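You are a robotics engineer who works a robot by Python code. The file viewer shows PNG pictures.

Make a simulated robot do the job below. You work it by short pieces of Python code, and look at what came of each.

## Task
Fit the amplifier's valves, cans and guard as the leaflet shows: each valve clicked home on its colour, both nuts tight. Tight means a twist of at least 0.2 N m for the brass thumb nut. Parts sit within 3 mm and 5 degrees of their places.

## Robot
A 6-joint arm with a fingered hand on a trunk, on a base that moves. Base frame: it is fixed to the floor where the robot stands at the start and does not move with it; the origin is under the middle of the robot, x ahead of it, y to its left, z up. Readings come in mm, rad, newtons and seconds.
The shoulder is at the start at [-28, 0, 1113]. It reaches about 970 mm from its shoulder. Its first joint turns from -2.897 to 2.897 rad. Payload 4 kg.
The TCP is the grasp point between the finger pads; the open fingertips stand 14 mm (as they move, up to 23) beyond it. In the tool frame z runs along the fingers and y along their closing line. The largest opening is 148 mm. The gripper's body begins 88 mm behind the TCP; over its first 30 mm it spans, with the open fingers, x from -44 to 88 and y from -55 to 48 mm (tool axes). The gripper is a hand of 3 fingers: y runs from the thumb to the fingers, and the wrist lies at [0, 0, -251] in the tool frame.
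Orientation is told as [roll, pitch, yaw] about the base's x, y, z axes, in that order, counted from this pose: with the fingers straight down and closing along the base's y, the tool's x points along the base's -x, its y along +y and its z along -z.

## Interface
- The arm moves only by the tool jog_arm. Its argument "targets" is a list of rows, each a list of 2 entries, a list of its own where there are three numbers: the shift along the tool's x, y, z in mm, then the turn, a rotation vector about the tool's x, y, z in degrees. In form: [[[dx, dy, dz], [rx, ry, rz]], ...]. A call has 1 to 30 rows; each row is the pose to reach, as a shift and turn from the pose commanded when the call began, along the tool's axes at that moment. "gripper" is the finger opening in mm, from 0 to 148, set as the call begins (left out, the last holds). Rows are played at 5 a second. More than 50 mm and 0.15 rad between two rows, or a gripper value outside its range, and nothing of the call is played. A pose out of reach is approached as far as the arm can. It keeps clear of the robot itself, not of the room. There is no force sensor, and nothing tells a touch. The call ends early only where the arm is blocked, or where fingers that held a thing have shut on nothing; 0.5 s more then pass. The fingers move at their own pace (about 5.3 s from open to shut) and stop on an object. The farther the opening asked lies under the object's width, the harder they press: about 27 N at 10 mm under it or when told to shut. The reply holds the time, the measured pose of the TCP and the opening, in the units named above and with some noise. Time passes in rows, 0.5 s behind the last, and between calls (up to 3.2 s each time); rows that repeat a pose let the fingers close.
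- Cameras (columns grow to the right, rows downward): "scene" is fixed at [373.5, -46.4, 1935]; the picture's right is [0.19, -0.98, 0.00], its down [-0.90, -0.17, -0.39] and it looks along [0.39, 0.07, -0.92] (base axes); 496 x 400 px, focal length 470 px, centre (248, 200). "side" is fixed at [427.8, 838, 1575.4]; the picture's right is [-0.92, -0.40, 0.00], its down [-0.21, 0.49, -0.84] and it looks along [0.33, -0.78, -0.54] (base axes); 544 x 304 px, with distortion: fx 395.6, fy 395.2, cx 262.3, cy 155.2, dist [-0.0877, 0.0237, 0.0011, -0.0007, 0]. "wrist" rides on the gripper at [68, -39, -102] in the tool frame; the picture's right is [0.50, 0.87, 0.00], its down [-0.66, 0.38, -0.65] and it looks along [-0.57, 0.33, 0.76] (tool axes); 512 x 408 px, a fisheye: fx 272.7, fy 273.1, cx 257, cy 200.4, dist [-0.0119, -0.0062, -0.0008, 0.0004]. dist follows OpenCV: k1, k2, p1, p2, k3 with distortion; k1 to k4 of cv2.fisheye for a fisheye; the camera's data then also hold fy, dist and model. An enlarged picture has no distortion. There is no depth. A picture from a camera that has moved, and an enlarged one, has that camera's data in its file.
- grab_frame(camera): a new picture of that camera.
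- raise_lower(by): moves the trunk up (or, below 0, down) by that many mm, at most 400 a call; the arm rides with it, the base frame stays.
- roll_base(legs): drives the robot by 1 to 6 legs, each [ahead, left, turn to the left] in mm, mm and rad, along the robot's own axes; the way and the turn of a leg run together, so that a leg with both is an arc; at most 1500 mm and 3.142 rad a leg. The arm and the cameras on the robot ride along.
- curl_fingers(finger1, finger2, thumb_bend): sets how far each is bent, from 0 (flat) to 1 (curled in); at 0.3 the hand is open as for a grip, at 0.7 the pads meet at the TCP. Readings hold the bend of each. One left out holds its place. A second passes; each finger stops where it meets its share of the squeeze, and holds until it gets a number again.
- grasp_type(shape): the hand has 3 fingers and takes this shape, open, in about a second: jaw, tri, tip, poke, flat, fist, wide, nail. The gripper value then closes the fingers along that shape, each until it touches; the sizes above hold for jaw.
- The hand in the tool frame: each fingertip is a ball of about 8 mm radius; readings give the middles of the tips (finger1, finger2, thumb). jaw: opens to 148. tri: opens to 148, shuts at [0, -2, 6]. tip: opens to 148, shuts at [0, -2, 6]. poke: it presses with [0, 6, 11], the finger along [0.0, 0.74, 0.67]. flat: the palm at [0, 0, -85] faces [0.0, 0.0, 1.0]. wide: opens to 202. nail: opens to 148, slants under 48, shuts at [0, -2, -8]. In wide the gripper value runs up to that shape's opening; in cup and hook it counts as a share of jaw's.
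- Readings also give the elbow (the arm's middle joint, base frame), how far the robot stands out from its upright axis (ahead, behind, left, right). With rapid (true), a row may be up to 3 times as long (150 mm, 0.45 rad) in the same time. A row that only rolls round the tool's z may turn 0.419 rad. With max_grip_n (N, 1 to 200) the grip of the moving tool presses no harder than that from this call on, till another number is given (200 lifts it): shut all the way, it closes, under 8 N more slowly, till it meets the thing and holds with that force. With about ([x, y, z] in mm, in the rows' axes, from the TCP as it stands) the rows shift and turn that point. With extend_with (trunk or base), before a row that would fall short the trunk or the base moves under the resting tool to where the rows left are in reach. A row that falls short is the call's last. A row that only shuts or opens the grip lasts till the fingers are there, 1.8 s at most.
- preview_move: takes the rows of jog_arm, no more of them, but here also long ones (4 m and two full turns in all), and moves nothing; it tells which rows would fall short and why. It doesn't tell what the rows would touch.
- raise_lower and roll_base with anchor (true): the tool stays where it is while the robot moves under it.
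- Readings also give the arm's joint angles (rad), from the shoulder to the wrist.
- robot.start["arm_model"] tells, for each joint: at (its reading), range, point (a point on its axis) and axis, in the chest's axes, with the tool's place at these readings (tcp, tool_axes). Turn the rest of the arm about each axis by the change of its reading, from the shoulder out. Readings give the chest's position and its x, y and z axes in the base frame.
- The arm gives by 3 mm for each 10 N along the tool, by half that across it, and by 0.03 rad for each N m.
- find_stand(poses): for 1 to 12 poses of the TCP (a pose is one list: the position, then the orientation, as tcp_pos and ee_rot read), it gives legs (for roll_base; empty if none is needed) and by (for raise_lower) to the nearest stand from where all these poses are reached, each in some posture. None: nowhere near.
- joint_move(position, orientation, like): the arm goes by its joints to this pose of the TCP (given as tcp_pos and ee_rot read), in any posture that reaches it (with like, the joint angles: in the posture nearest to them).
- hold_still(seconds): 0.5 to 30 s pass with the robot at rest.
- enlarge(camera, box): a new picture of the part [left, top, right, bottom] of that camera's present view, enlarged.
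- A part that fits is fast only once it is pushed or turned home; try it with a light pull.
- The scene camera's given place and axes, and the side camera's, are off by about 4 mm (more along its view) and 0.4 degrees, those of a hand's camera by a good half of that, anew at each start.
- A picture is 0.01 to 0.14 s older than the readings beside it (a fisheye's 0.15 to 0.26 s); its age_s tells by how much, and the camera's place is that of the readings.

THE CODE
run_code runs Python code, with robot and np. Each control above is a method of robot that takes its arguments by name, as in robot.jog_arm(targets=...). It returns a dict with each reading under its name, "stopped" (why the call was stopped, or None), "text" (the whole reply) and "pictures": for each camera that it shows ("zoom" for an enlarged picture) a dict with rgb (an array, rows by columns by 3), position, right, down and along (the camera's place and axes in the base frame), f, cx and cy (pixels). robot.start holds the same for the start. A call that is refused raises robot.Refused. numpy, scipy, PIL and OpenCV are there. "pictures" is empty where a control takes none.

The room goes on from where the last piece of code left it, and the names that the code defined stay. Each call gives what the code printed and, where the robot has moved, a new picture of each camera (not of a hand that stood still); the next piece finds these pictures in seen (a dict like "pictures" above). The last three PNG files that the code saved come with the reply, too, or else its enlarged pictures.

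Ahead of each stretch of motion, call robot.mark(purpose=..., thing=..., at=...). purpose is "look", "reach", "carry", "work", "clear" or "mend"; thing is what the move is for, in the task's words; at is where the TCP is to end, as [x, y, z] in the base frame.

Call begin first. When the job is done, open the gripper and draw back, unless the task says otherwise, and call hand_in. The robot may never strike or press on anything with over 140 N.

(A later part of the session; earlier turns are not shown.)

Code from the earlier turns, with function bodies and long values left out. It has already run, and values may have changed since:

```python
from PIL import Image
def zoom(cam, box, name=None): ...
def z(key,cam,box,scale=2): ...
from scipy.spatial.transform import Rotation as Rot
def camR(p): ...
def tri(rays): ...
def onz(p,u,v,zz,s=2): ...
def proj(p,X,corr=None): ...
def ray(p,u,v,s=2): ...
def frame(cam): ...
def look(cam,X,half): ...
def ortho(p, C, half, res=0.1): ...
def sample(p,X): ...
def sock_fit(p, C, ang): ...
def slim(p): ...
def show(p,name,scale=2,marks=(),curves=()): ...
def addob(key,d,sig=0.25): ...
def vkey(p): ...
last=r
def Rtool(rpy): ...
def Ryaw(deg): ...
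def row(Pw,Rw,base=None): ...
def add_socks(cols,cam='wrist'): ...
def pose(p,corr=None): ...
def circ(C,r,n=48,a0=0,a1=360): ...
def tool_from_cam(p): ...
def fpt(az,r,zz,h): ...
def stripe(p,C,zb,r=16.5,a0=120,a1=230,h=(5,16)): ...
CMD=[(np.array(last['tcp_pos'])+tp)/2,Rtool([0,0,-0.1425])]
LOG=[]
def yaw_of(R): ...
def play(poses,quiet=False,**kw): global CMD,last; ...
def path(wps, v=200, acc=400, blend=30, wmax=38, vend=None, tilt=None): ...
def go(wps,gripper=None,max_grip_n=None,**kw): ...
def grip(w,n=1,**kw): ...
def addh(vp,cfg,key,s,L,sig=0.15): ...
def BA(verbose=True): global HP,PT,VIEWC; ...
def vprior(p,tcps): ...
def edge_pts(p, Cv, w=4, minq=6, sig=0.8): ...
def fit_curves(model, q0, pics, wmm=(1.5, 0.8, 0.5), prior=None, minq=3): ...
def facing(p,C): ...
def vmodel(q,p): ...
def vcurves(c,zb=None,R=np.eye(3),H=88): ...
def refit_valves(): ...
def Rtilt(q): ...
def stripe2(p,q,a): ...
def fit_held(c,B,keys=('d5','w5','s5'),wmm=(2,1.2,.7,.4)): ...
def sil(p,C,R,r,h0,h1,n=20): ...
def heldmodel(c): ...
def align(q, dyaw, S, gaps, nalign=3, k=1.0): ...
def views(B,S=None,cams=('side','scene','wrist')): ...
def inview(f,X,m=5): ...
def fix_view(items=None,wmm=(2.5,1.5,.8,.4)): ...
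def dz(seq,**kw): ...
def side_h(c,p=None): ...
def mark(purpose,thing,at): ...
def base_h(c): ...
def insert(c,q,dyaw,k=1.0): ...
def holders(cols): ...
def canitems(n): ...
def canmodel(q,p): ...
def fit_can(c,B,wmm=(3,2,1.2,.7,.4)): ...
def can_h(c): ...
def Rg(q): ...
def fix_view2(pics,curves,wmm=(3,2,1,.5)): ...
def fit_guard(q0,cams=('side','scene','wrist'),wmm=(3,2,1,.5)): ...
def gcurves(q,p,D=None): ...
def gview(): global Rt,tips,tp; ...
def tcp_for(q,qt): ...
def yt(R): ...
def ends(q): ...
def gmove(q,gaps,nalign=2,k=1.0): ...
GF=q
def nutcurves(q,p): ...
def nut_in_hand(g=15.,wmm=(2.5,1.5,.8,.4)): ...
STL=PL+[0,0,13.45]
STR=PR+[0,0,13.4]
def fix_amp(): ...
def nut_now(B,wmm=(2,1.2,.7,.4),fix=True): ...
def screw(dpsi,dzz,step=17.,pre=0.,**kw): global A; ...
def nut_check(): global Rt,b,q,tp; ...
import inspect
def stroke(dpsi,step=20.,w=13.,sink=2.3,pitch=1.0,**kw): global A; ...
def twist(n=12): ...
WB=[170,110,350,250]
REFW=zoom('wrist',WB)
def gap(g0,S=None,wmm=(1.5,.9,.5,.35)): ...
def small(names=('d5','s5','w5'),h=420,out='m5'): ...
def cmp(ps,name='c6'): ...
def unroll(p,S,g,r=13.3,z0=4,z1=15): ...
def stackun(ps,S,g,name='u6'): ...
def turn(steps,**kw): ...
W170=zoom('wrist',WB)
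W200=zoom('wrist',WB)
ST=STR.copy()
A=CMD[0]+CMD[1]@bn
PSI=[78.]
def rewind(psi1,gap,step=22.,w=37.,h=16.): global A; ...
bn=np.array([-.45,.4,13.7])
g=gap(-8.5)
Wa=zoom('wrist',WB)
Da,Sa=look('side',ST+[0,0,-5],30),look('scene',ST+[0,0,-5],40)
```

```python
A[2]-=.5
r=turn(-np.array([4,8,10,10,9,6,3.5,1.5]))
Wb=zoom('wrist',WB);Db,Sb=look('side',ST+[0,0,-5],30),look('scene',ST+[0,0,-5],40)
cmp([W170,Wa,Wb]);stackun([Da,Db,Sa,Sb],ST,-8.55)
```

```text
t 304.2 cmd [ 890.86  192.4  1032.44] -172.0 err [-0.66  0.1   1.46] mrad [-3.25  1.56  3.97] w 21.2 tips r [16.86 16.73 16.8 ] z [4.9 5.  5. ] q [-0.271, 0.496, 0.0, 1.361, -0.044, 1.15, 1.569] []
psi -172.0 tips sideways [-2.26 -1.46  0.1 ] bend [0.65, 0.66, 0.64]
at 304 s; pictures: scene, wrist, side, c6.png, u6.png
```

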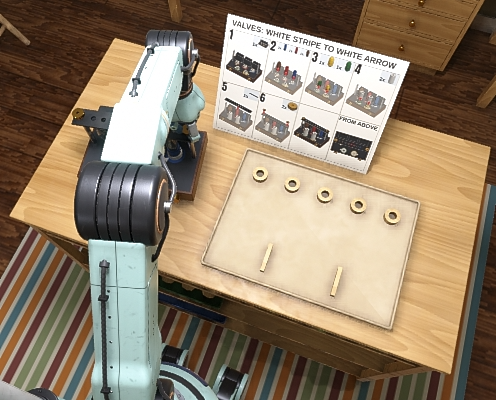

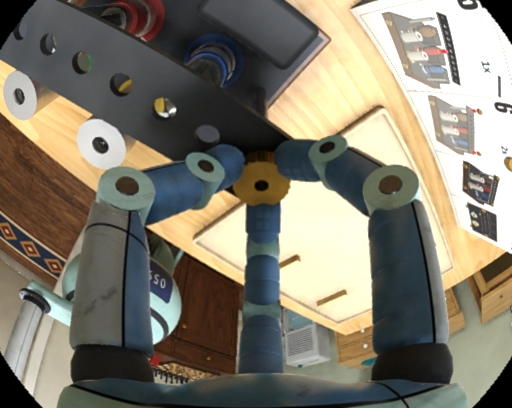

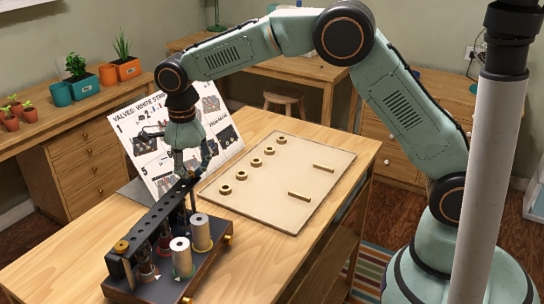

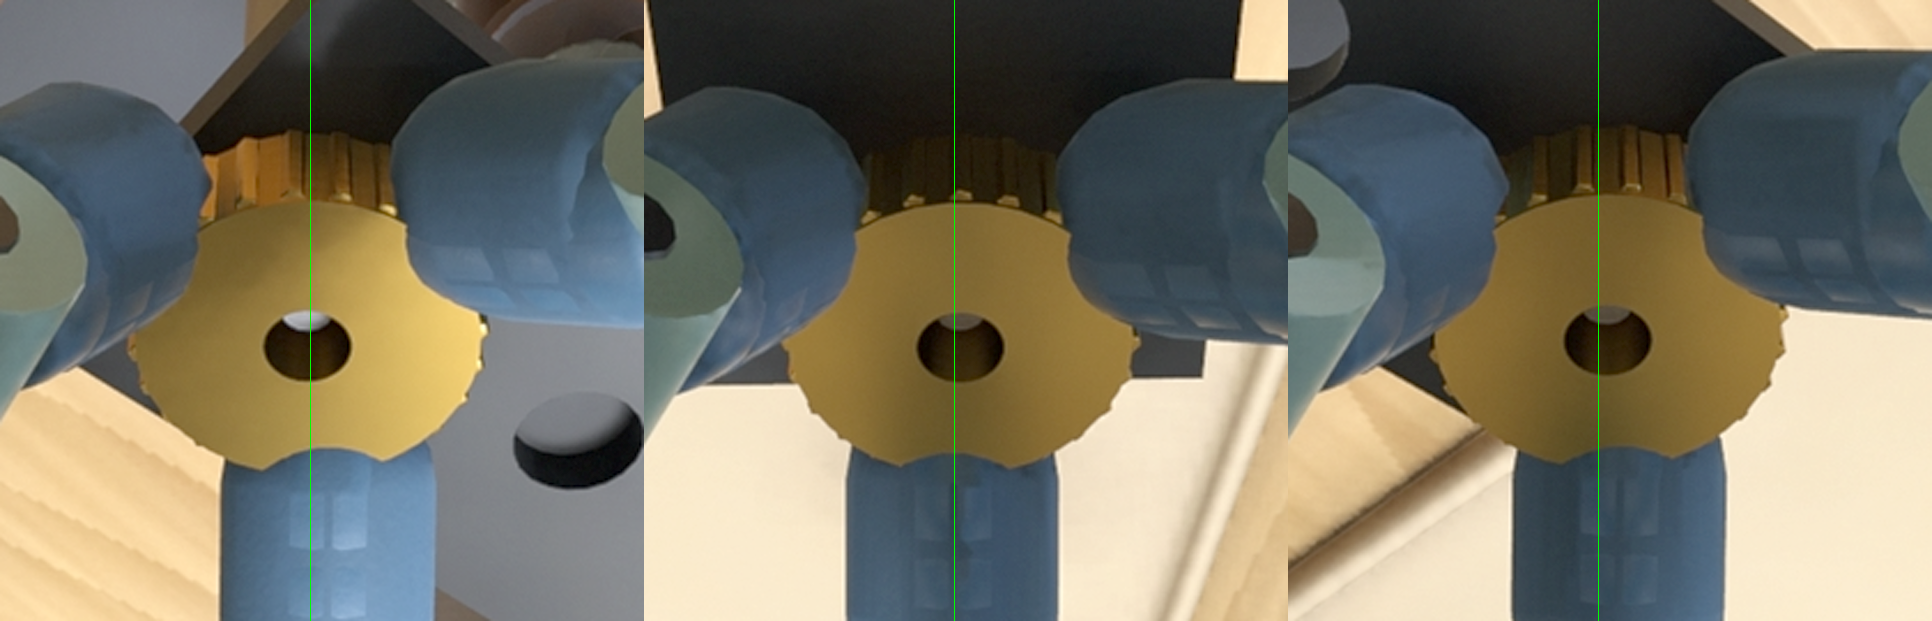

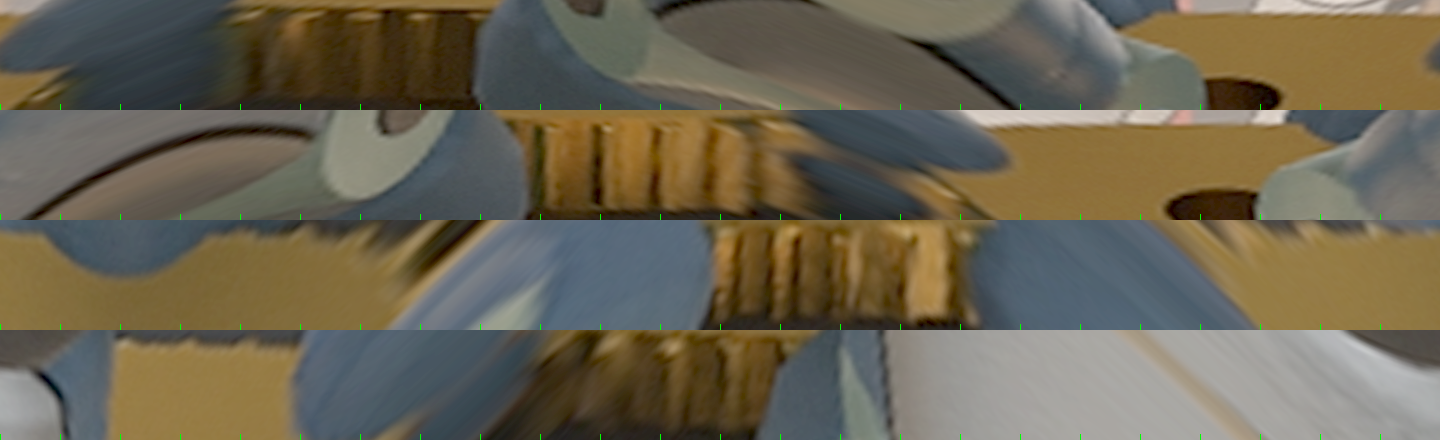

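```python
r=turn(-np.array([3,6,7,7,6,4,2,1.]))
Wc=zoom('wrist',WB);Dc,Sc=look('side',ST+[0,0,-5],30),look('scene',ST+[0,0,-5],40)
cmp([W200,Wb,Wc]);stackun([Da,Db,Dc,Sa,Sb,Sc],ST,-8.55)
```

```text
t 306.3 cmd [ 891.05  192.08 1032.44] 152.0 err [2.05 0.82 0.86] mrad [0.56 5.36 9.1 ] w 20.8 tips r [15.65 17.45 16.8 ] z [4.2 6.  5. ] q [-0.267, 0.501, 0.0, 1.349, -0.04, 1.159, 2.189] []
psi -208.0 tips sideways [-2.98 -2.5   0.1 ] bend [0.67, 0.65, 0.64]
at 306 s; pictures: scene, wrist, side, c6.png, u6.png
```

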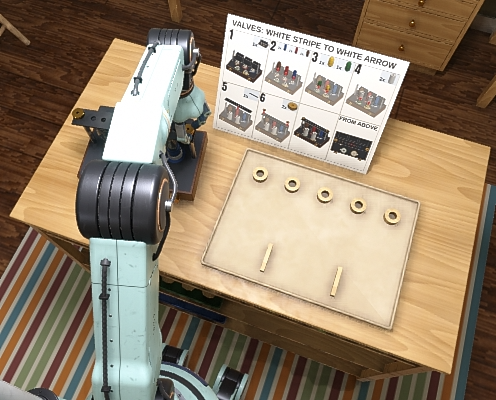

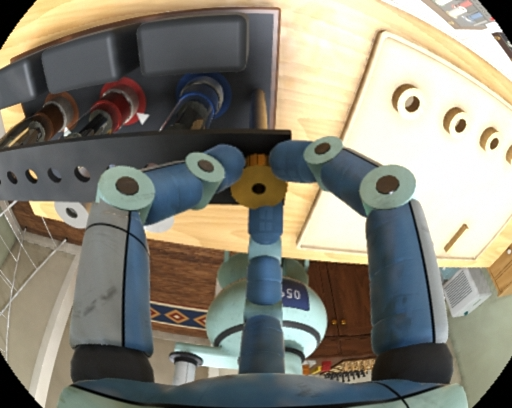

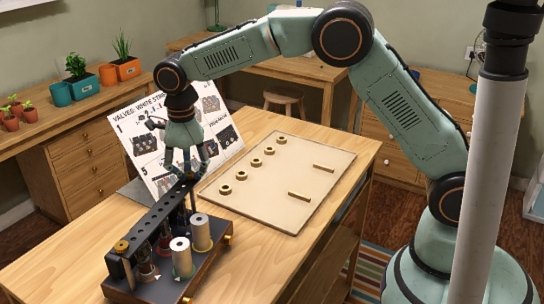

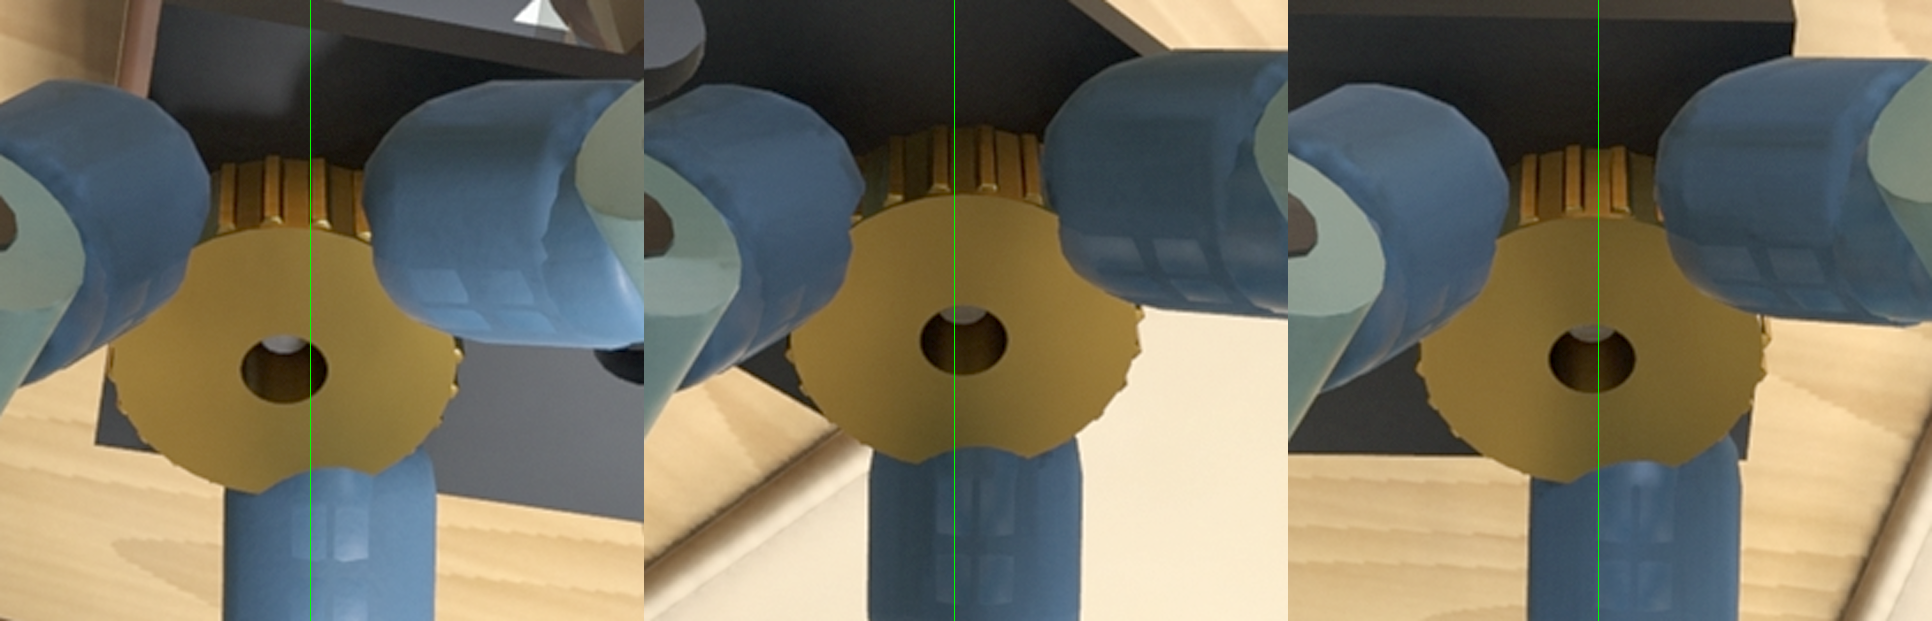

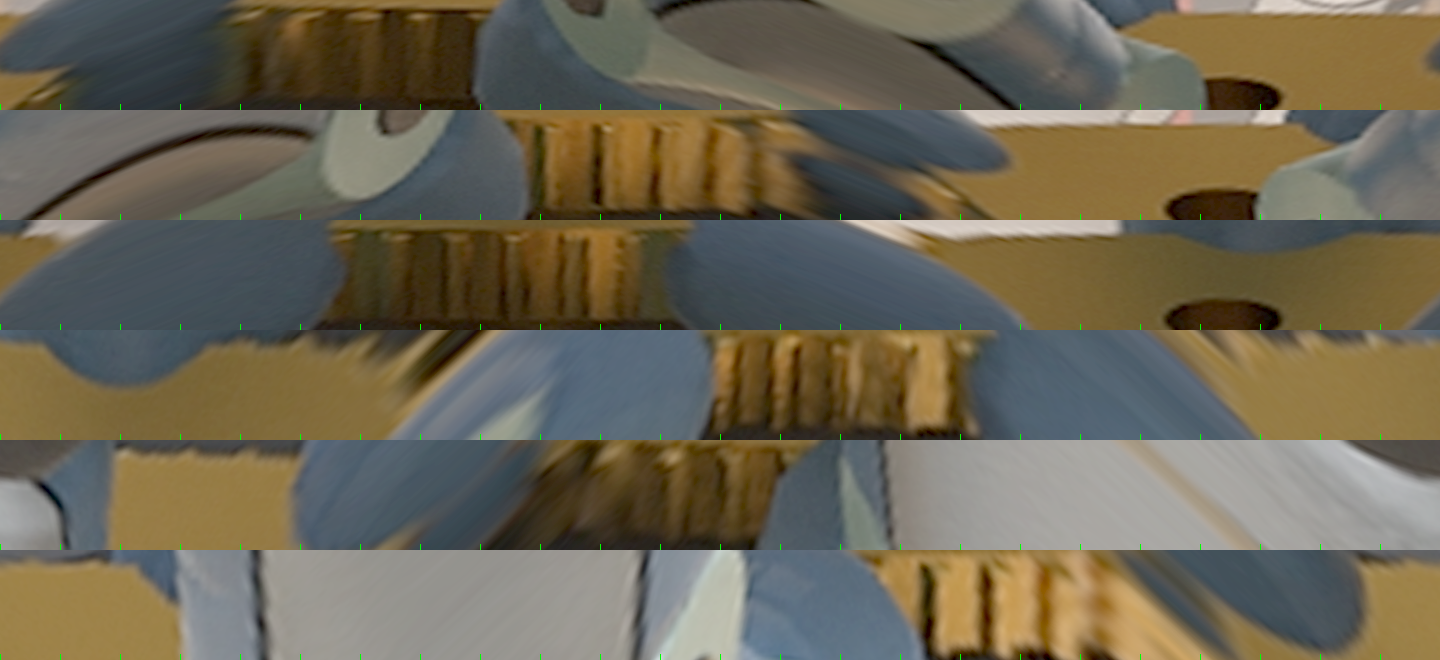

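```python
r=turn(-np.array([3,6,7,5,3,1.5,.5]))
Wd=zoom('wrist',WB);Dd,Sd=look('side',ST+[0,0,-5],30),look('scene',ST+[0,0,-5],40)
tpd,Rtd=fix_amp()
cmp([W200,Wc,Wd]);stackun([Db,Dc,Dd,Sa,Sc,Sd],ST,-8.55)
```

```text
t 308.1 cmd [ 891.06  191.81 1032.44] 126.0 err [ 7.04 -1.91  0.76] mrad [-1.84 -2.57 -2.11] w 15.2 tips r [ 7.1  15.12  8.81] z [ 1.5 -2.   0.2] q [-0.265, 0.504, 0.0, 1.344, -0.044, 1.148, 2.653] []
psi -234.0 tips sideways [-2.46 14.99 -0.4 ] bend [0.72, 0.74, 0.67]
view corr [ -5.29  -4.51  -1.57  -4.04  17.3  -14.59] res 0.07 556 hand-cmd [12.34 -0.86 -0.1 ] [-3.33  0.17 21.02]
at 308 s; pictures: scene, wrist, side, c6.png, u6.png
```

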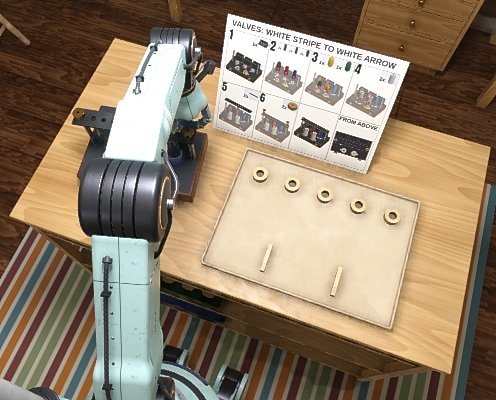

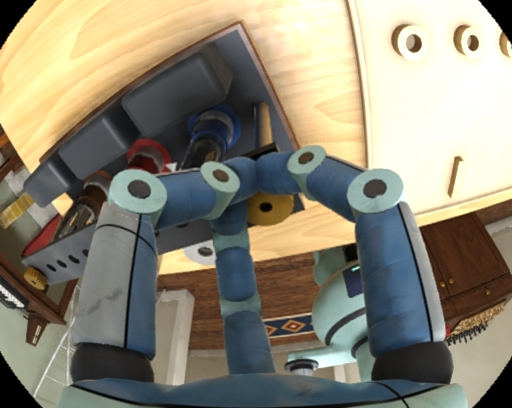

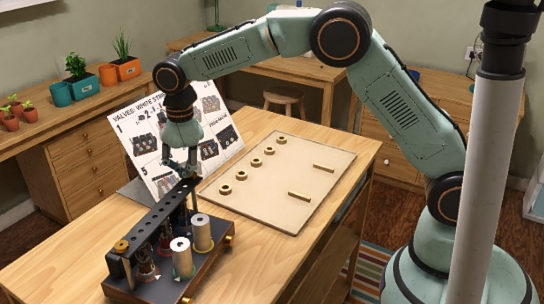

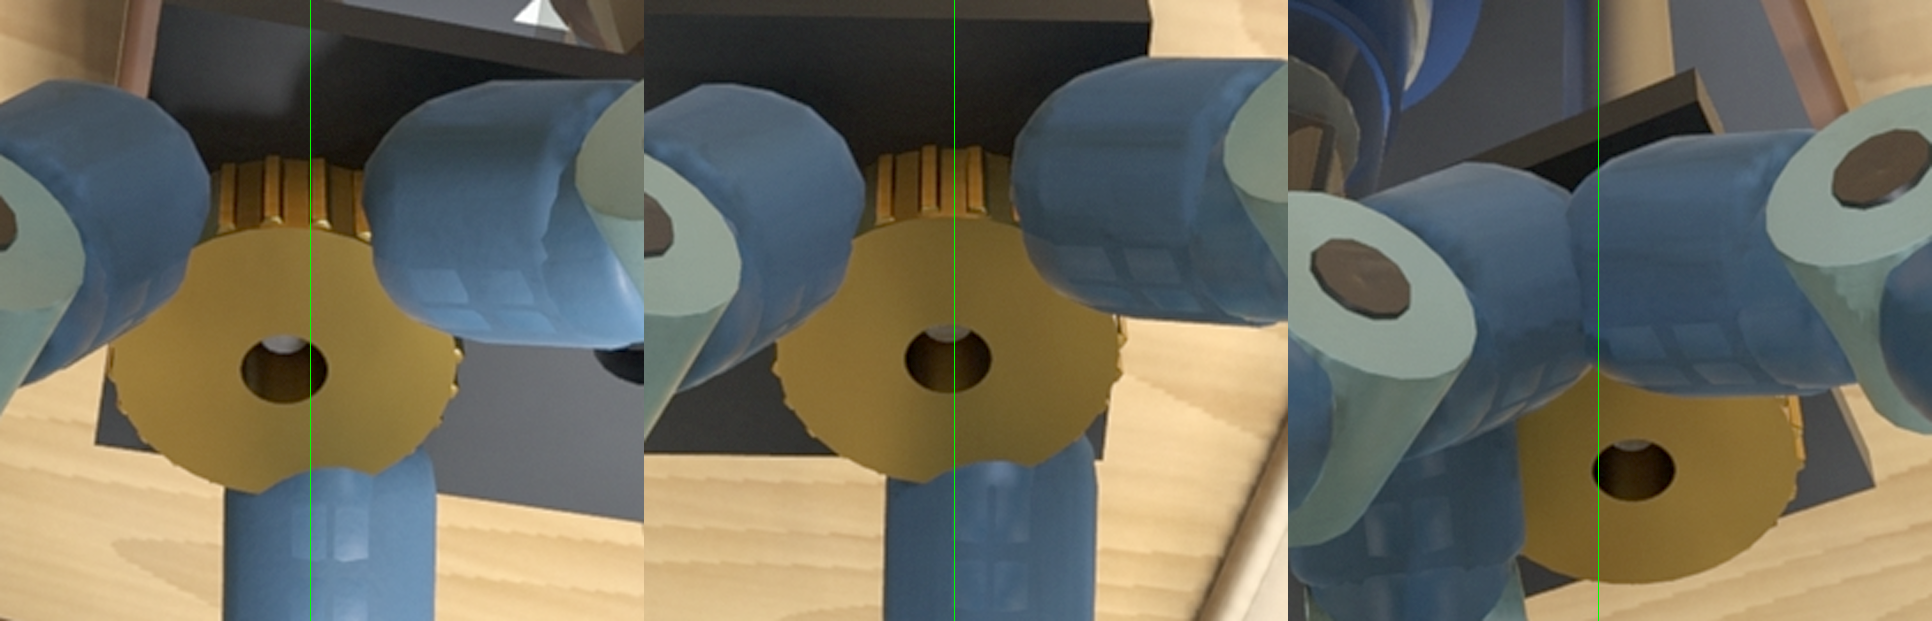

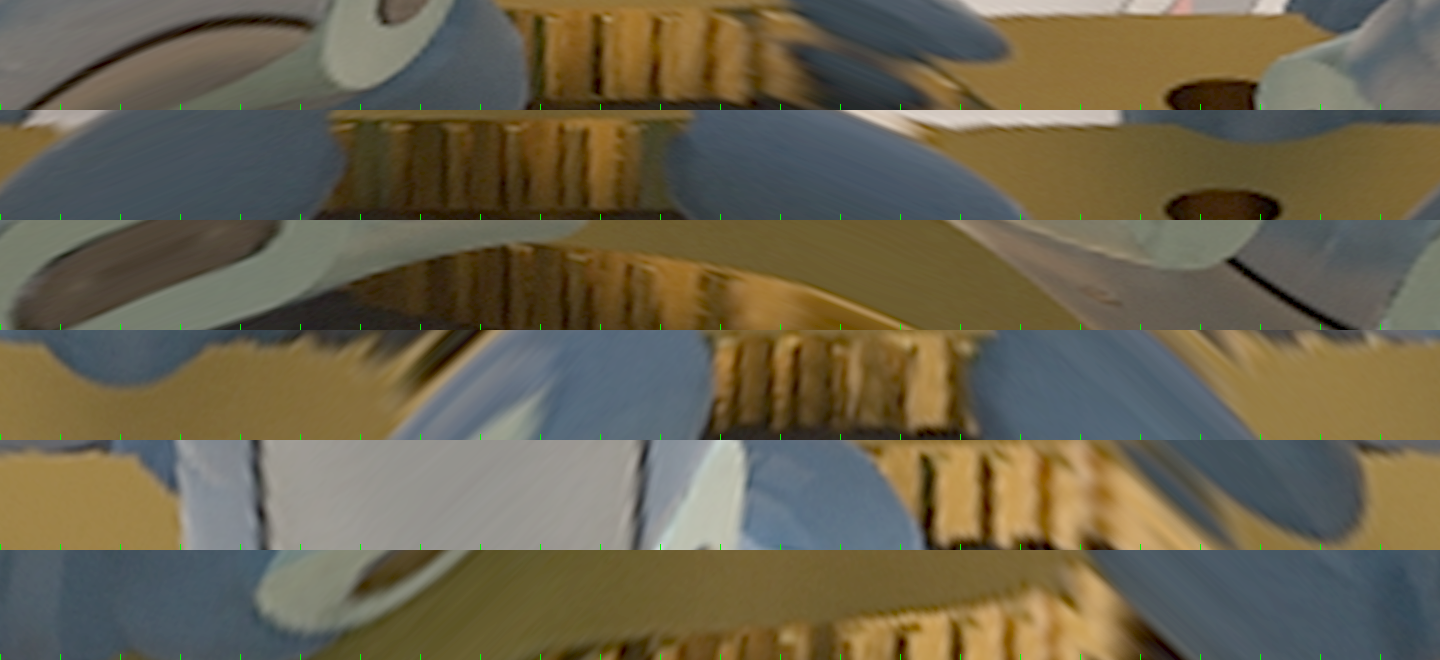

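```python
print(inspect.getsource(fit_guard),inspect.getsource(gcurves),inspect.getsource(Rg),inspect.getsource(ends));print(GF);print(last['fingertips'])
pp=[look('side',ST+[0,0,-5],45),look('scene',ST+[0,0,-5],55)]
for p,k in zip(pp,('d6','s6')): show(p,k,curves=gcurves(GF,p),marks=[ST+[0,0,5.5]])
show(look('side',[860,320,930],150),'a6');
```

```text
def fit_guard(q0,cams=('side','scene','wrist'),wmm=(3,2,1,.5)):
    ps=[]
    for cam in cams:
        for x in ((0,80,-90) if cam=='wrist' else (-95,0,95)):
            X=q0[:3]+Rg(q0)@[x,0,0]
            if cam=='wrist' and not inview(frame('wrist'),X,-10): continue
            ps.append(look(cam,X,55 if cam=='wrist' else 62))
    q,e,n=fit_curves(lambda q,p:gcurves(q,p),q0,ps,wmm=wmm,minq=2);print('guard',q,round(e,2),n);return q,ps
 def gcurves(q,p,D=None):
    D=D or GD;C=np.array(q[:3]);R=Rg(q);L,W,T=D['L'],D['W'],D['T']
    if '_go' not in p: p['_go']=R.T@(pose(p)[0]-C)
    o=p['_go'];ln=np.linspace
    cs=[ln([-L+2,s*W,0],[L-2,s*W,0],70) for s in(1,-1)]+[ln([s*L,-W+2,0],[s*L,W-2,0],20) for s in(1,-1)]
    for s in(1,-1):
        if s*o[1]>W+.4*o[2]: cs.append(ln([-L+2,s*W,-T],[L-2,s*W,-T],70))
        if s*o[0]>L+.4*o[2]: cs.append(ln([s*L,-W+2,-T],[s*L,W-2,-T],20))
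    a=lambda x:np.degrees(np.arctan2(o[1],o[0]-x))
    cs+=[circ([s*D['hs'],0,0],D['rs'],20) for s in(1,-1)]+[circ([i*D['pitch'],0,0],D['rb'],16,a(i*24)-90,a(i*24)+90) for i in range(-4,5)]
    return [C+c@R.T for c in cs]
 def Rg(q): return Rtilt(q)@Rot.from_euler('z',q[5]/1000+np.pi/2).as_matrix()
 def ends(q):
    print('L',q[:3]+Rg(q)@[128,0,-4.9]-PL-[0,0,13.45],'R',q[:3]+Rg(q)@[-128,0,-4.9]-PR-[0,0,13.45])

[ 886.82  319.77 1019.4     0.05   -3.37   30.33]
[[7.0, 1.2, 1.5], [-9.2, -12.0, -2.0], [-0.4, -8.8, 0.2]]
at 308 s; pictures: d6.png, s6.png, a6.png
```

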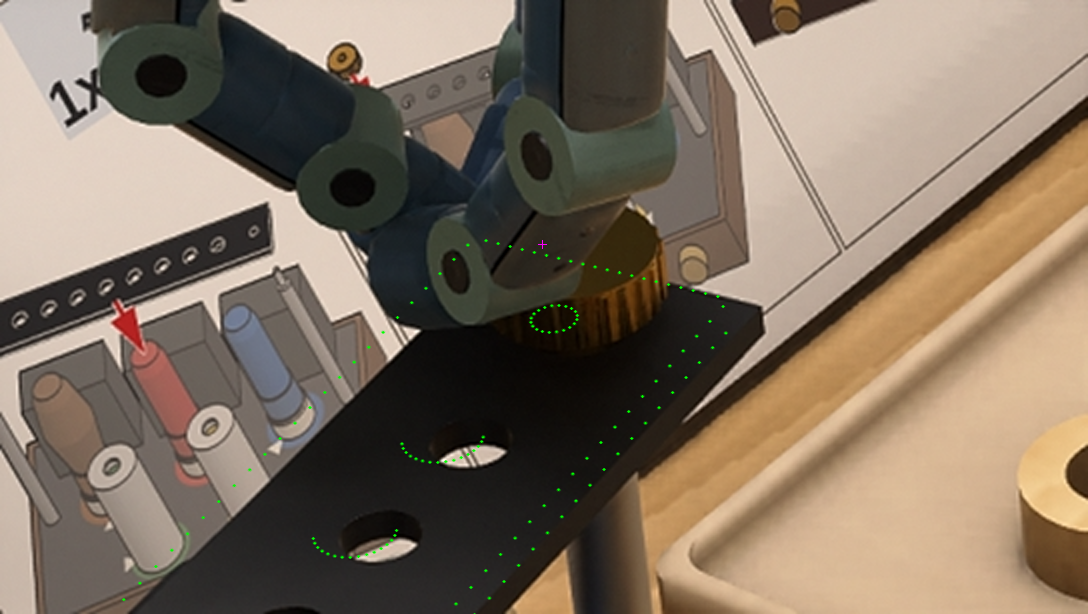

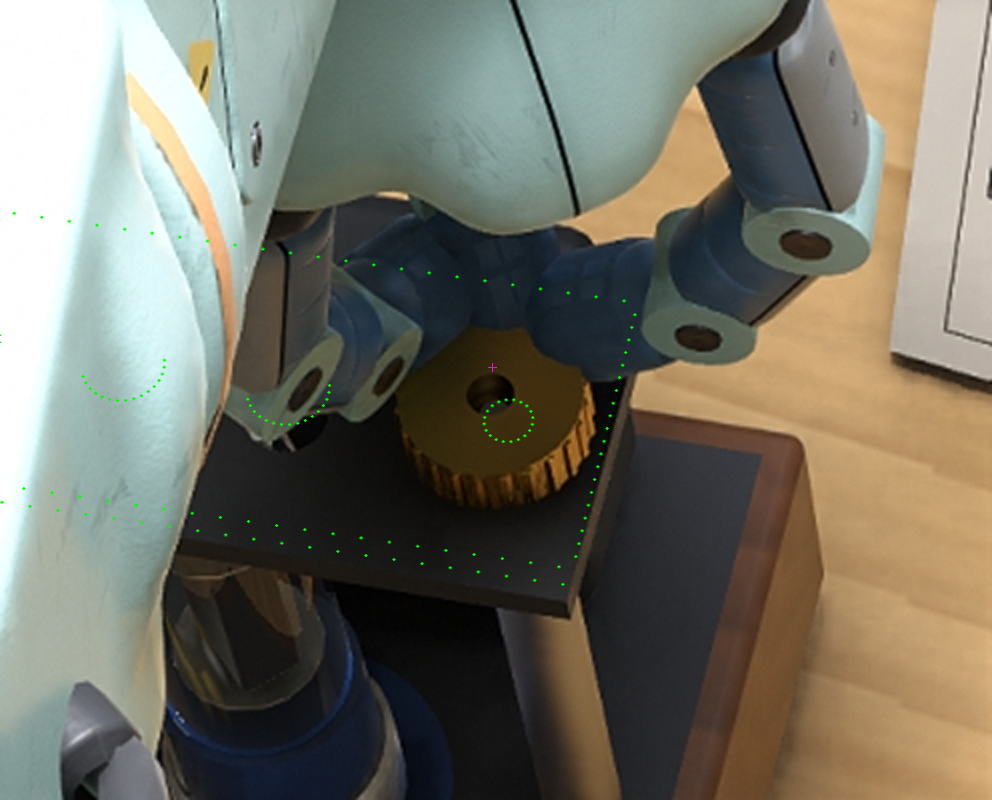

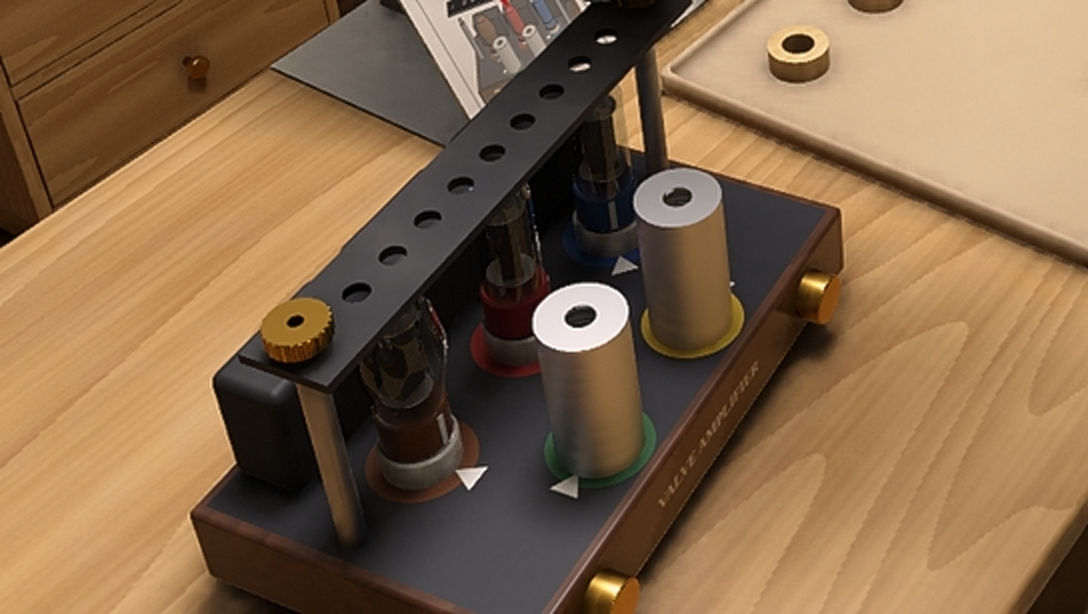

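```python
G2,ps=fit_guard(GF+[-3.3,0,0,0,0,-23],cams=('side','scene'))
def moved(X,G): return G[:3]+Rg(G)@Rg(GF).T@(np.asarray(X)-GF[:3])
S2=moved(STR,G2);print(S2-STR,moved(STL,G2)-STL)
def stack2(items,name='u6'):
    ims=[(255*(unroll(p,S,-8.55)/255.)**.55).astype(np.uint8) for p,S in items]
    for im in ims: im[-6:,::60]=(0,255,0)
    Image.fromarray(np.vstack(ims)).save(name+'.png')
stack2([(Db,STR),(Dc,STR),(Dd,S2),(Sa,STR),(Sc,STR),(Sd,S2)])
```

```text
guard [ 884.6   318.99 1019.3    -0.54   -2.86    7.26] 0.1 927
[-5.14 -0.83 -0.03] [ 0.76 -0.74 -0.17]
at 308 s; pictures: u6.png
```

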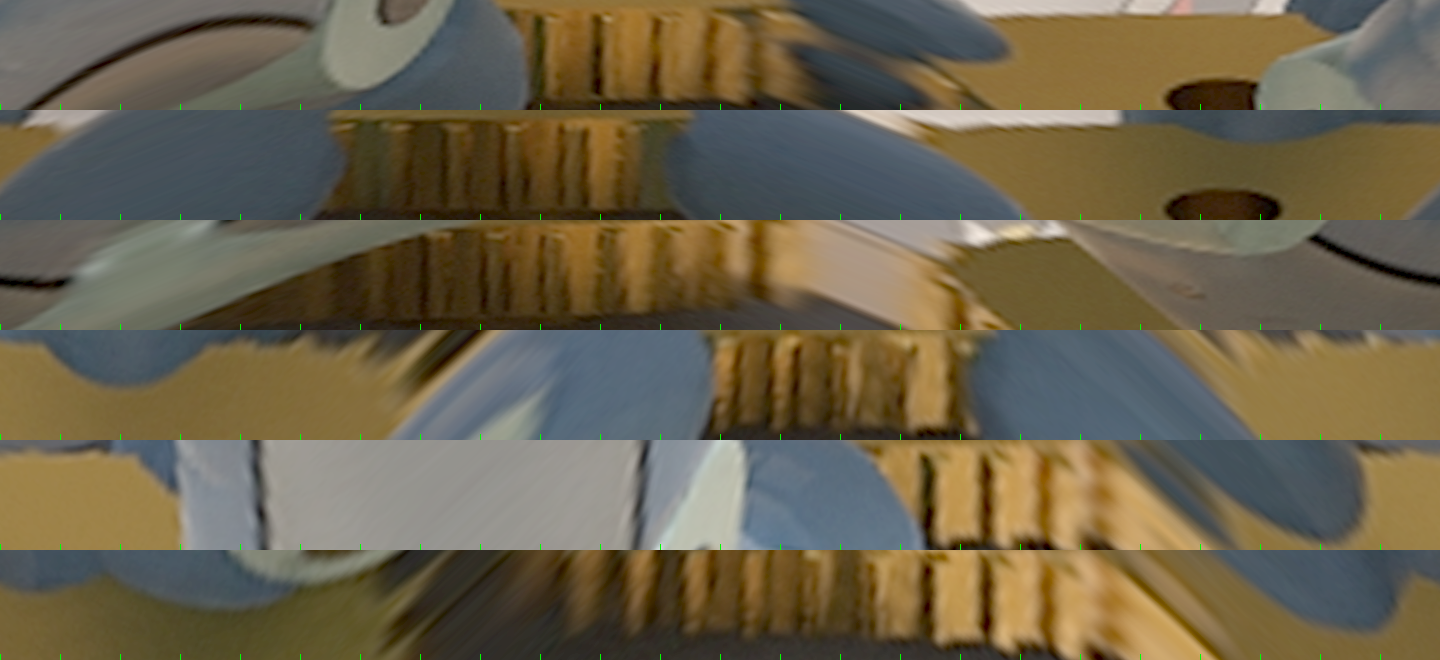

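```python
P0=CMD[0].copy()
mark('clear','second thumb nut',P0+[18,-3,30])
r=play([(P0+np.array(d,float),CMD[1]) for d in ((2.5,-.5,0),(6,-1.2,0),(10,-2,.5),(14,-2.7,3),(17,-3,9),(18,-3,18),(18,-3,26),(18,-3,30))])
G2,ps=fit_guard(G2,cams=('side','scene'))
S2=moved(STR,G2);S1=moved(STL,G2);print(S2-STR,S1-STL)
def nutfit(S):
    pp=[look('side',S,30),look('scene',S,40)]
    q,e,n=fit_curves(nutcurves,np.r_[S+[0,0,-8.5],0,0],pp,wmm=(2.5,1.5,.9,.5,.35),prior=np.array([3,3,3,3,3.]),minq=2);print('nut',q,q[:3]-S,round(e,2),n);return q,pp
q2,p2=nutfit(S2);q1,p1=nutfit(S1)
for p,k in zip(p2,('d6','s6')): show(p,k,curves=nutcurves(q2,p)+gcurves(G2,p))
N2=q2[:3]+[0,0,8.55]
stack2([(Db,STR),(Dc,STR),(p2[0],N2),(Sa,STR),(Sc,STR),(p2[1],N2)])
```

```text
STOPPED stopped in row 7: the held thing left the tool; the commanded pose is now the measured one aim [ 909.06  188.81 1062.44]
t 309.8 cmd [ 909.5  189.9 1056.3] 126.0 err [0. 0. 0.] mrad [0. 0. 0.] w 7.2 tips r [7.02 4.2  8.  ] z [2.8 4.3 4.3] q [-0.262, 0.531, 0.0, 1.23, -0.04, 1.246, 2.641] []
guard [ 884.62  318.96 1019.37   -0.72   -2.64    7.16] 0.09 935
[-5.14 -0.86  0.07] [ 0.8  -0.77 -0.11]
nut [ 886.49  191.73 1019.34    2.05    4.66] [ 0.91  0.05 -8.6 ] 0.06 216
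nut [ 884.38  447.9  1019.46    2.65    2.42] [-0.15  0.12 -8.32] 0.08 207
at 310 s; pictures: scene, wrist, side, d6.png, s6.png, u6.png
```

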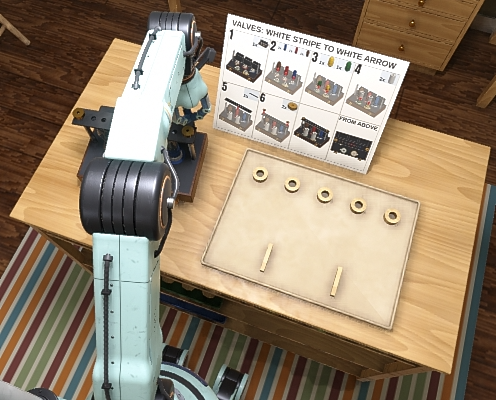

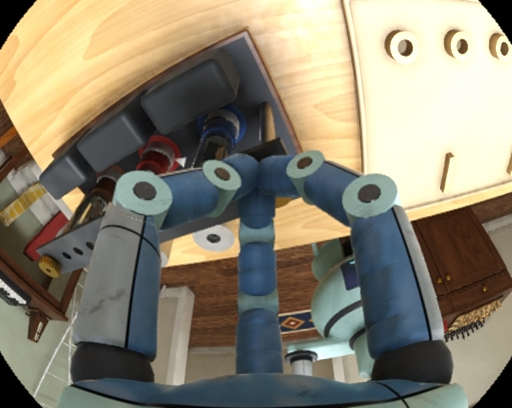

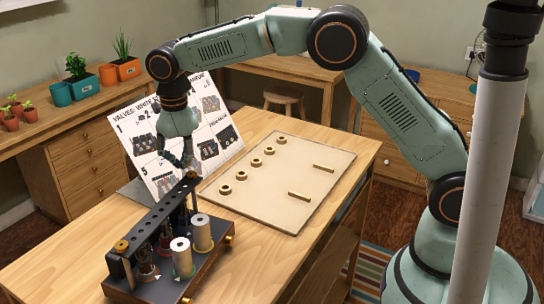

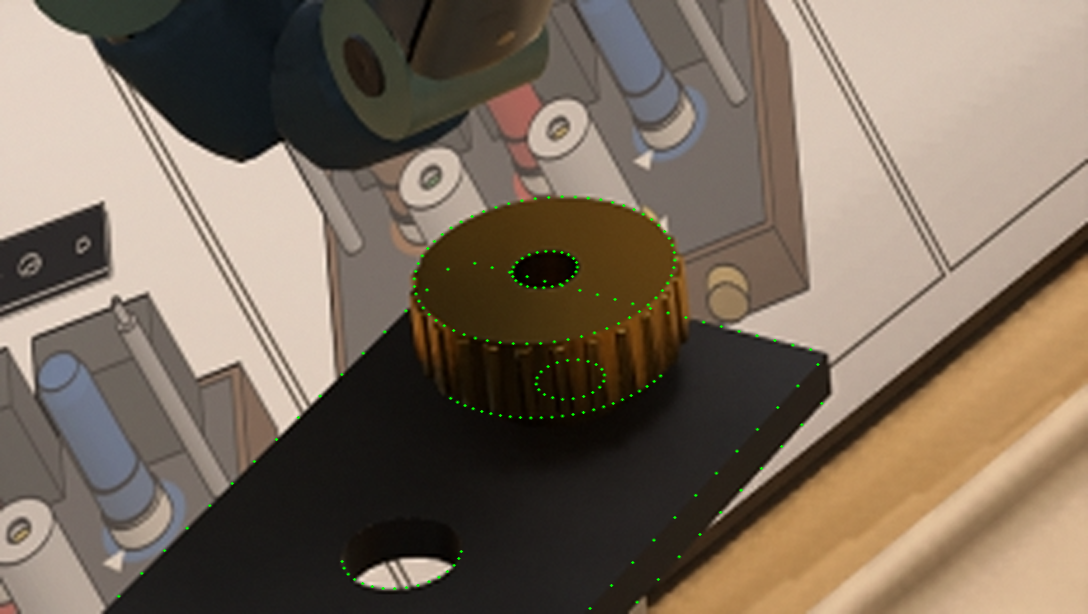

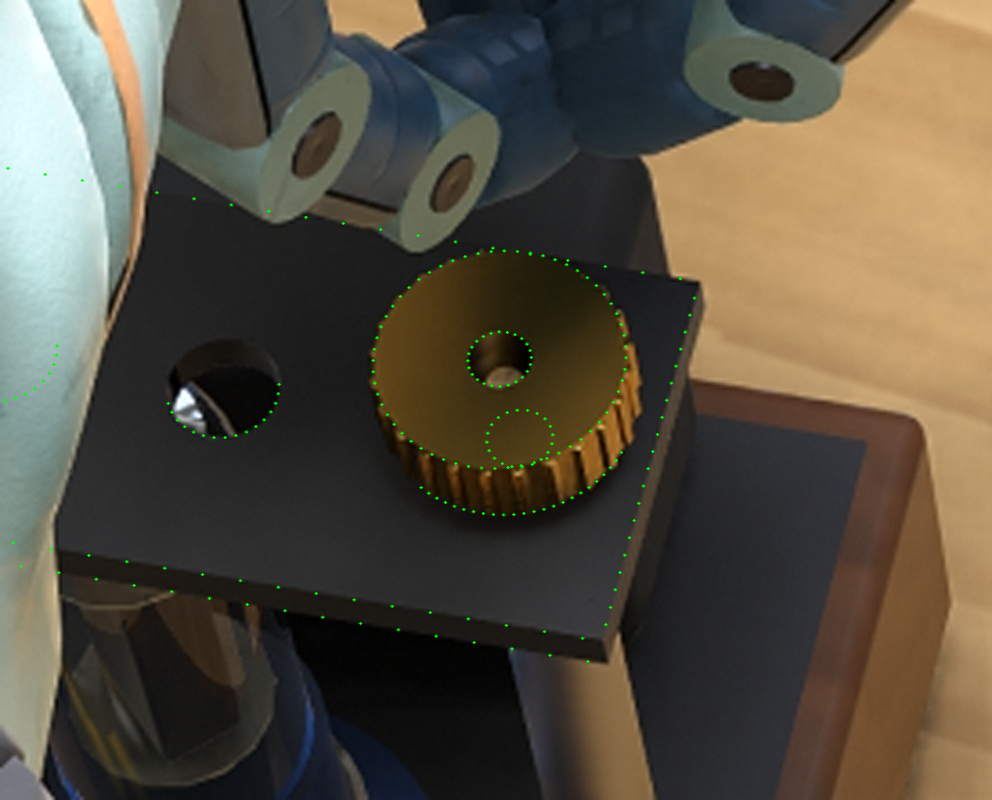

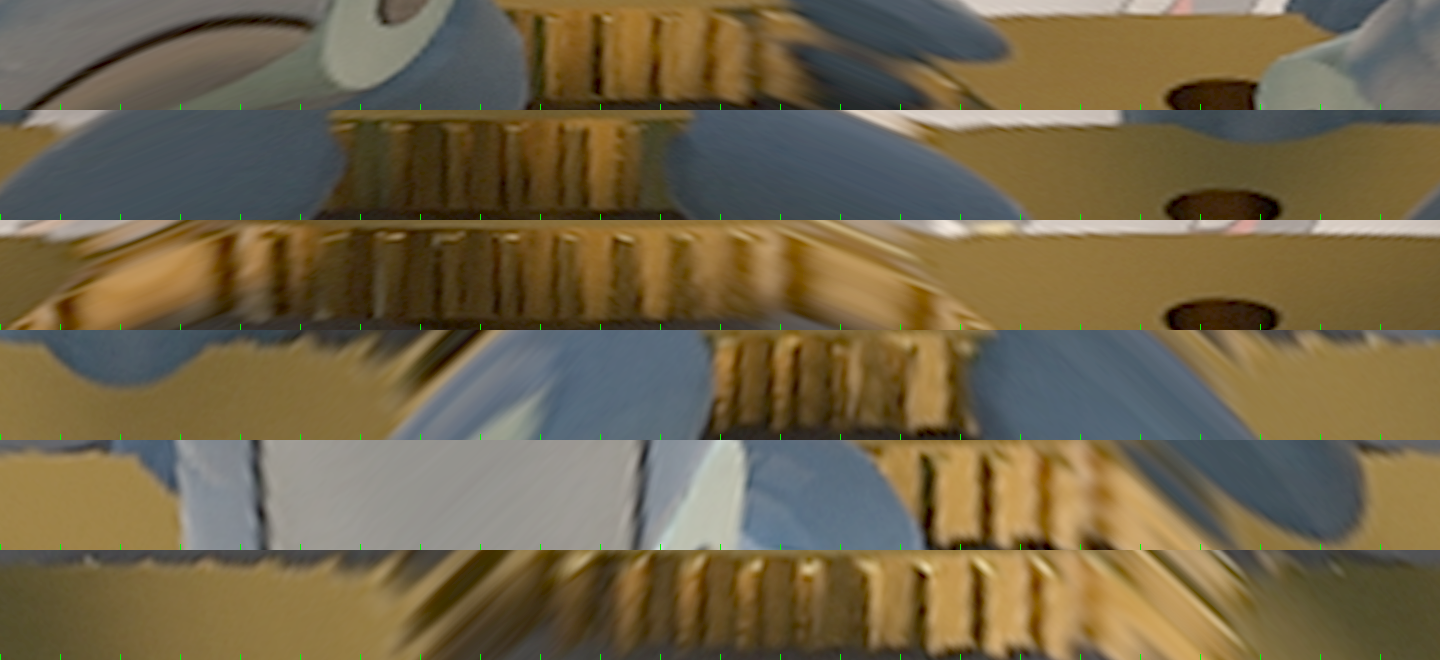

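```python
am=robot.start['arm_model'];print(am)
prev=None
for i,(P,R,r) in enumerate(LOG):
    e=Rot.from_matrix(Rtool(r['ee_rot'])@R.T).as_rotvec()*1000
    dq=0 if prev is None else r['joint angles'][6]-prev
    prev=r['joint angles'][6]
    print(i,r['time'],round(yaw_of(R),1),'dq7',round(dq,3),'yaw err',round(e[2],1),'w',r['width'])
```

```text
{'at': [0.24888, -0.148, 0.0, 1.93156, 0.0377, 1.21841, -1.83015], 'range': [[-2.86234, 2.86234], [-1.46608, 2.05949], [0.0, 0.0], [0.03491, 2.56563], [-2.86234, 2.86234], [-2.00713, 2.00713], [-3.00197, 3.00197]], 'point': [[30.0, 0.0, -167.5], [30.0, 0.0, 0.0], [14.0, 4.1, 111.1], [12.9, 4.3, 375.9], [125.5, -24.3, 389.7], [348.1, -80.8, 340.1], [358.2, -80.8, 270.8]], 'axis': [[0.0, 0.0, -1.0], [0.2463, 0.9692, 0.0], [0.0, 0.0, 0.0], [0.2463, 0.9692, 0.0], [0.9473, -0.2407, -0.2112], [0.2538, 0.9666, 0.0368], [0.1437, -0.0001, -0.9896]], 'slides': [False, False, False, False, False, False, False], 'tcp': [384.2, -80.9, 92.0], 'tool_axes': [[-0.9896, -0.0001, -0.1437], [-0.0001, 1.0, -0.0001], [0.1437, -0.0001, -0.9896]]}
0 9.7 -23.0 dq7 0 yaw err 4.4 w 56.9
1 11.3 -23.0 dq7 -0.003 yaw err 4.4 w 41.8
2 12.5 -23.0 dq7 0.0 yaw err 4.4 w 27.9
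3 16.2 -58.0 dq7 1.022 yaw err 3.3 w 27.7
4 18.5 -54.3 dq7 -0.061 yaw err -2.2 w 28.2
5 20.0 -54.3 dq7 -0.001 yaw err -3.3 w 28.1
6 20.8 -54.3 dq7 0.0 yaw err -2.2 w 27.9
7 21.7 -54.3 dq7 0.001 yaw err -5.2 w 47.7
8 26.4 -27.0 dq7 -1.424 yaw err -4.8 w 51.2
9 27.7 -27.0 dq7 0.0 yaw err -4.8 w 28.2
10 33.2 31.0 dq7 0.077 yaw err -3.1 w 28.2
11 35.1 29.5 dq7 0.026 yaw err 2.1 w 28.2
12 36.5 29.5 dq7 0.0 yaw err 3.1 w 28.3
13 37.4 29.5 dq7 0.0 yaw err 1.1 w 28.5
14 38.3 29.5 dq7 0.0 yaw err 1.1 w 50.7
15 42.8 -22.0 dq7 0.033 yaw err 1.0 w 56.2
16 43.7 -22.0 dq7 0.0 yaw err 1.0 w 36.2
17 48.8 -10.0 dq7 0.775 yaw err 3.5 w 37.3
18 49.7 -11.8 dq7 0.03 yaw err 2.9 w 36.8
19 51.3 -12.3 dq7 0.016 yaw err 4.7 w 36.8
20 52.9 -12.3 dq7 -0.002 yaw err 3.7 w 38.0
21 53.7 -12.3 dq7 0.0 yaw err 2.7 w 38.0
22 54.6 -12.3 dq7 0.002 yaw err 2.7 w 54.6
23 59.3 -67.0 dq7 0.115 yaw err 3.4 w 54.7
24 60.3 -67.0 dq7 0.0 yaw err 3.4 w 27.9
25 65.2 34.0 dq7 -1.068 yaw err -3.4 w 27.3
26 67.1 34.5 dq7 0.001 yaw err -4.1 w 27.3
27 68.7 34.5 dq7 0.0 yaw err -3.1 w 27.3
28 69.5 34.5 dq7 -0.001 yaw err -3.1 w 26.6
29 70.4 34.5 dq7 0.012 yaw err -3.1 w 49.0
30 75.1 -10.0 dq7 -0.215 yaw err 4.5 w 50.0
31 76.3 -10.0 dq7 0.0 yaw err 4.5 w 23.5
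32 76.8 -10.0 dq7 0.0 yaw err 4.5 w 23.6
33 82.1 -88.7 dq7 2.499 yaw err 2.1 w 24.0
34 83.1 -90.3 dq7 0.032 yaw err -1.0 w 24.0
35 84.6 -90.8 dq7 -0.016 yaw err -0.1 w 24.0
36 86.2 -90.8 dq7 0.005 yaw err -0.2 w 25.0
37 87.0 -90.8 dq7 -0.001 yaw err 0.8 w 25.9
38 87.9 -90.8 dq7 -0.002 yaw err -0.1 w 52.0
39 91.8 -90.0 dq7 -0.684 yaw err -4.2 w 59.6
40 93.1 -90.0 dq7 0.0 yaw err -4.2 w 38.5
41 97.1 -90.0 dq7 0.687 yaw err -3.2 w 38.5
42 99.4 -90.0 dq7 0.007 yaw err -5.2 w 38.5
43 100.9 -90.0 dq7 -0.007 yaw err -4.2 w 38.1
44 102.3 -90.0 dq7 0.0 yaw err -2.2 w 38.9
45 103.2 -90.0 dq7 -0.001 yaw err -4.2 w 38.2
46 104.0 -90.0 dq7 0.0 yaw err -4.2 w 38.7
47 105.0 -90.0 dq7 0.0 yaw err -4.2 w 58.0
48 109.7 -88.0 dq7 -1.1 yaw err -0.1 w 57.7
49 110.8 -88.0 dq7 0.0 yaw err -0.1 w 37.5
50 115.3 -88.0 dq7 0.906 yaw err -0.1 w 37.6
51 117.5 -88.0 dq7 0.007 yaw err -1.1 w 37.5
52 119.1 -88.0 dq7 -0.002 yaw err -1.1 w 37.5
53 120.6 -88.0 dq7 0.0 yaw err -1.1 w 38.0
54 121.5 -88.0 dq7 0.0 yaw err -1.1 w 73.7
55 126.2 -98.8 dq7 -0.871 yaw err -4.5 w 79.5
56 127.6 -98.8 dq7 0.004 yaw err -2.5 w 75.8
57 128.6 -98.8 dq7 0.007 yaw err -2.5 w 57.5
58 130.1 -99.1 dq7 -0.006 yaw err 0.0 w 39.7
59 131.2 -98.8 dq7 -0.001 yaw err -4.5 w 41.6
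60 134.4 -98.8 dq7 0.0 yaw err -4.5 w 77.8
61 135.5 -98.8 dq7 -0.004 yaw err -4.5 w 64.3
62 136.7 -98.8 dq7 0.0 yaw err -4.5 w 50.2
63 139.8 -9.0 dq7 -1.422 yaw err 1.7 w 53.0
64 141.5 -9.0 dq7 -0.002 yaw err -0.3 w 53.7
65 147.0 -9.0 dq7 0.012 yaw err -1.3 w 40.0
66 148.1 -9.0 dq7 -0.001 yaw err -1.3 w 40.0
67 149.8 -8.2 dq7 -0.077 yaw err -0.3 w 40.1
68 155.5 1.9 dq7 0.836 yaw err -4.0 w 40.1
69 156.5 2.1 dq7 0.001 yaw err 0.4 w 40.1
70 157.6 2.0 dq7 0.004 yaw err 3.0 w 40.1
71 159.0 1.9 dq7 0.002 yaw err 3.2 w 40.1
72 161.6 1.9 dq7 -0.009 yaw err 3.2 w 54.4
73 167.5 -39.0 dq7 -0.504 yaw err -5.3 w 38.4
74 168.8 -39.0 dq7 -0.009 yaw err -1.3 w 38.4
75 169.8 -39.0 dq7 0.0 yaw err -4.3 w 24.6
76 175.5 100.0 dq7 -1.039 yaw err 0.7 w 24.5
77 177.0 100.0 dq7 0.002 yaw err 0.7 w 24.5
78 178.8 0.0 dq7 1.751 yaw err -1.0 w 25.0
79 182.0 140.0 dq7 3.836 yaw err -1.5 w 25.3
80 186.4 100.0 dq7 -5.585 yaw err -0.3 w 37.6
81 192.0 138.0 dq7 5.623 yaw err -0.6 w 26.8
82 197.6 102.0 dq7 -5.662 yaw err 1.8 w 37.2
83 202.9 138.0 dq7 5.659 yaw err -0.6 w 26.2
84 207.7 102.0 dq7 -5.653 yaw err 1.8 w 36.8
85 211.8 -98.0 dq7 3.494 yaw err -2.6 w 24.6
86 213.8 138.0 dq7 2.161 yaw err -2.6 w 23.2
87 218.4 70.0 dq7 -5.1 yaw err 2.3 w 37.2
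88 222.3 -100.0 dq7 2.974 yaw err 0.3 w 23.7
89 223.8 -140.0 dq7 0.691 yaw err 1.5 w 23.7
90 225.4 -162.5 dq7 0.386 yaw err 9.2 w 23.6
91 226.4 -169.5 dq7 0.117 yaw err 11.3 w 23.6
92 228.1 160.5 dq7 0.525 yaw err 13.7 w 23.8
93 231.0 160.5 dq7 0.009 yaw err 1.7 w 35.0
94 236.7 -39.0 dq7 -4.447 yaw err -0.3 w 35.0
95 238.0 -39.0 dq7 -0.006 yaw err -0.3 w 32.4
96 239.5 -39.0 dq7 0.0 yaw err -0.3 w 20.2
97 244.3 78.0 dq7 -0.804 yaw err -0.4 w 20.8
98 246.0 78.0 dq7 0.0 yaw err -0.4 w 20.8
99 255.3 114.0 dq7 5.656 yaw err 1.3 w 21.1
100 262.6 78.0 dq7 -5.662 yaw err 5.6 w 38.9
101 268.0 114.0 dq7 5.664 yaw err -2.7 w 25.8
102 275.0 78.0 dq7 -5.66 yaw err 2.6 w 37.0
103 280.2 114.0 dq7 5.658 yaw err -3.7 w 23.8
104 287.2 78.0 dq7 -5.66 yaw err 3.6 w 36.8
105 292.6 114.0 dq7 5.664 yaw err -3.7 w 28.5
106 298.2 30.0 dq7 -4.824 yaw err 3.4 w 36.3
107 302.3 -120.0 dq7 2.625 yaw err 0.4 w 21.6
108 304.2 -172.0 dq7 0.902 yaw err 4.0 w 21.2
109 306.3 152.0 dq7 0.62 yaw err 9.1 w 20.8
110 308.1 126.0 dq7 0.464 yaw err -2.1 w 15.2
111 309.8 126.1 dq7 -0.012 yaw err 0.0 w 7.2
at 310 s; pictures: none, as the robot has not moved
```

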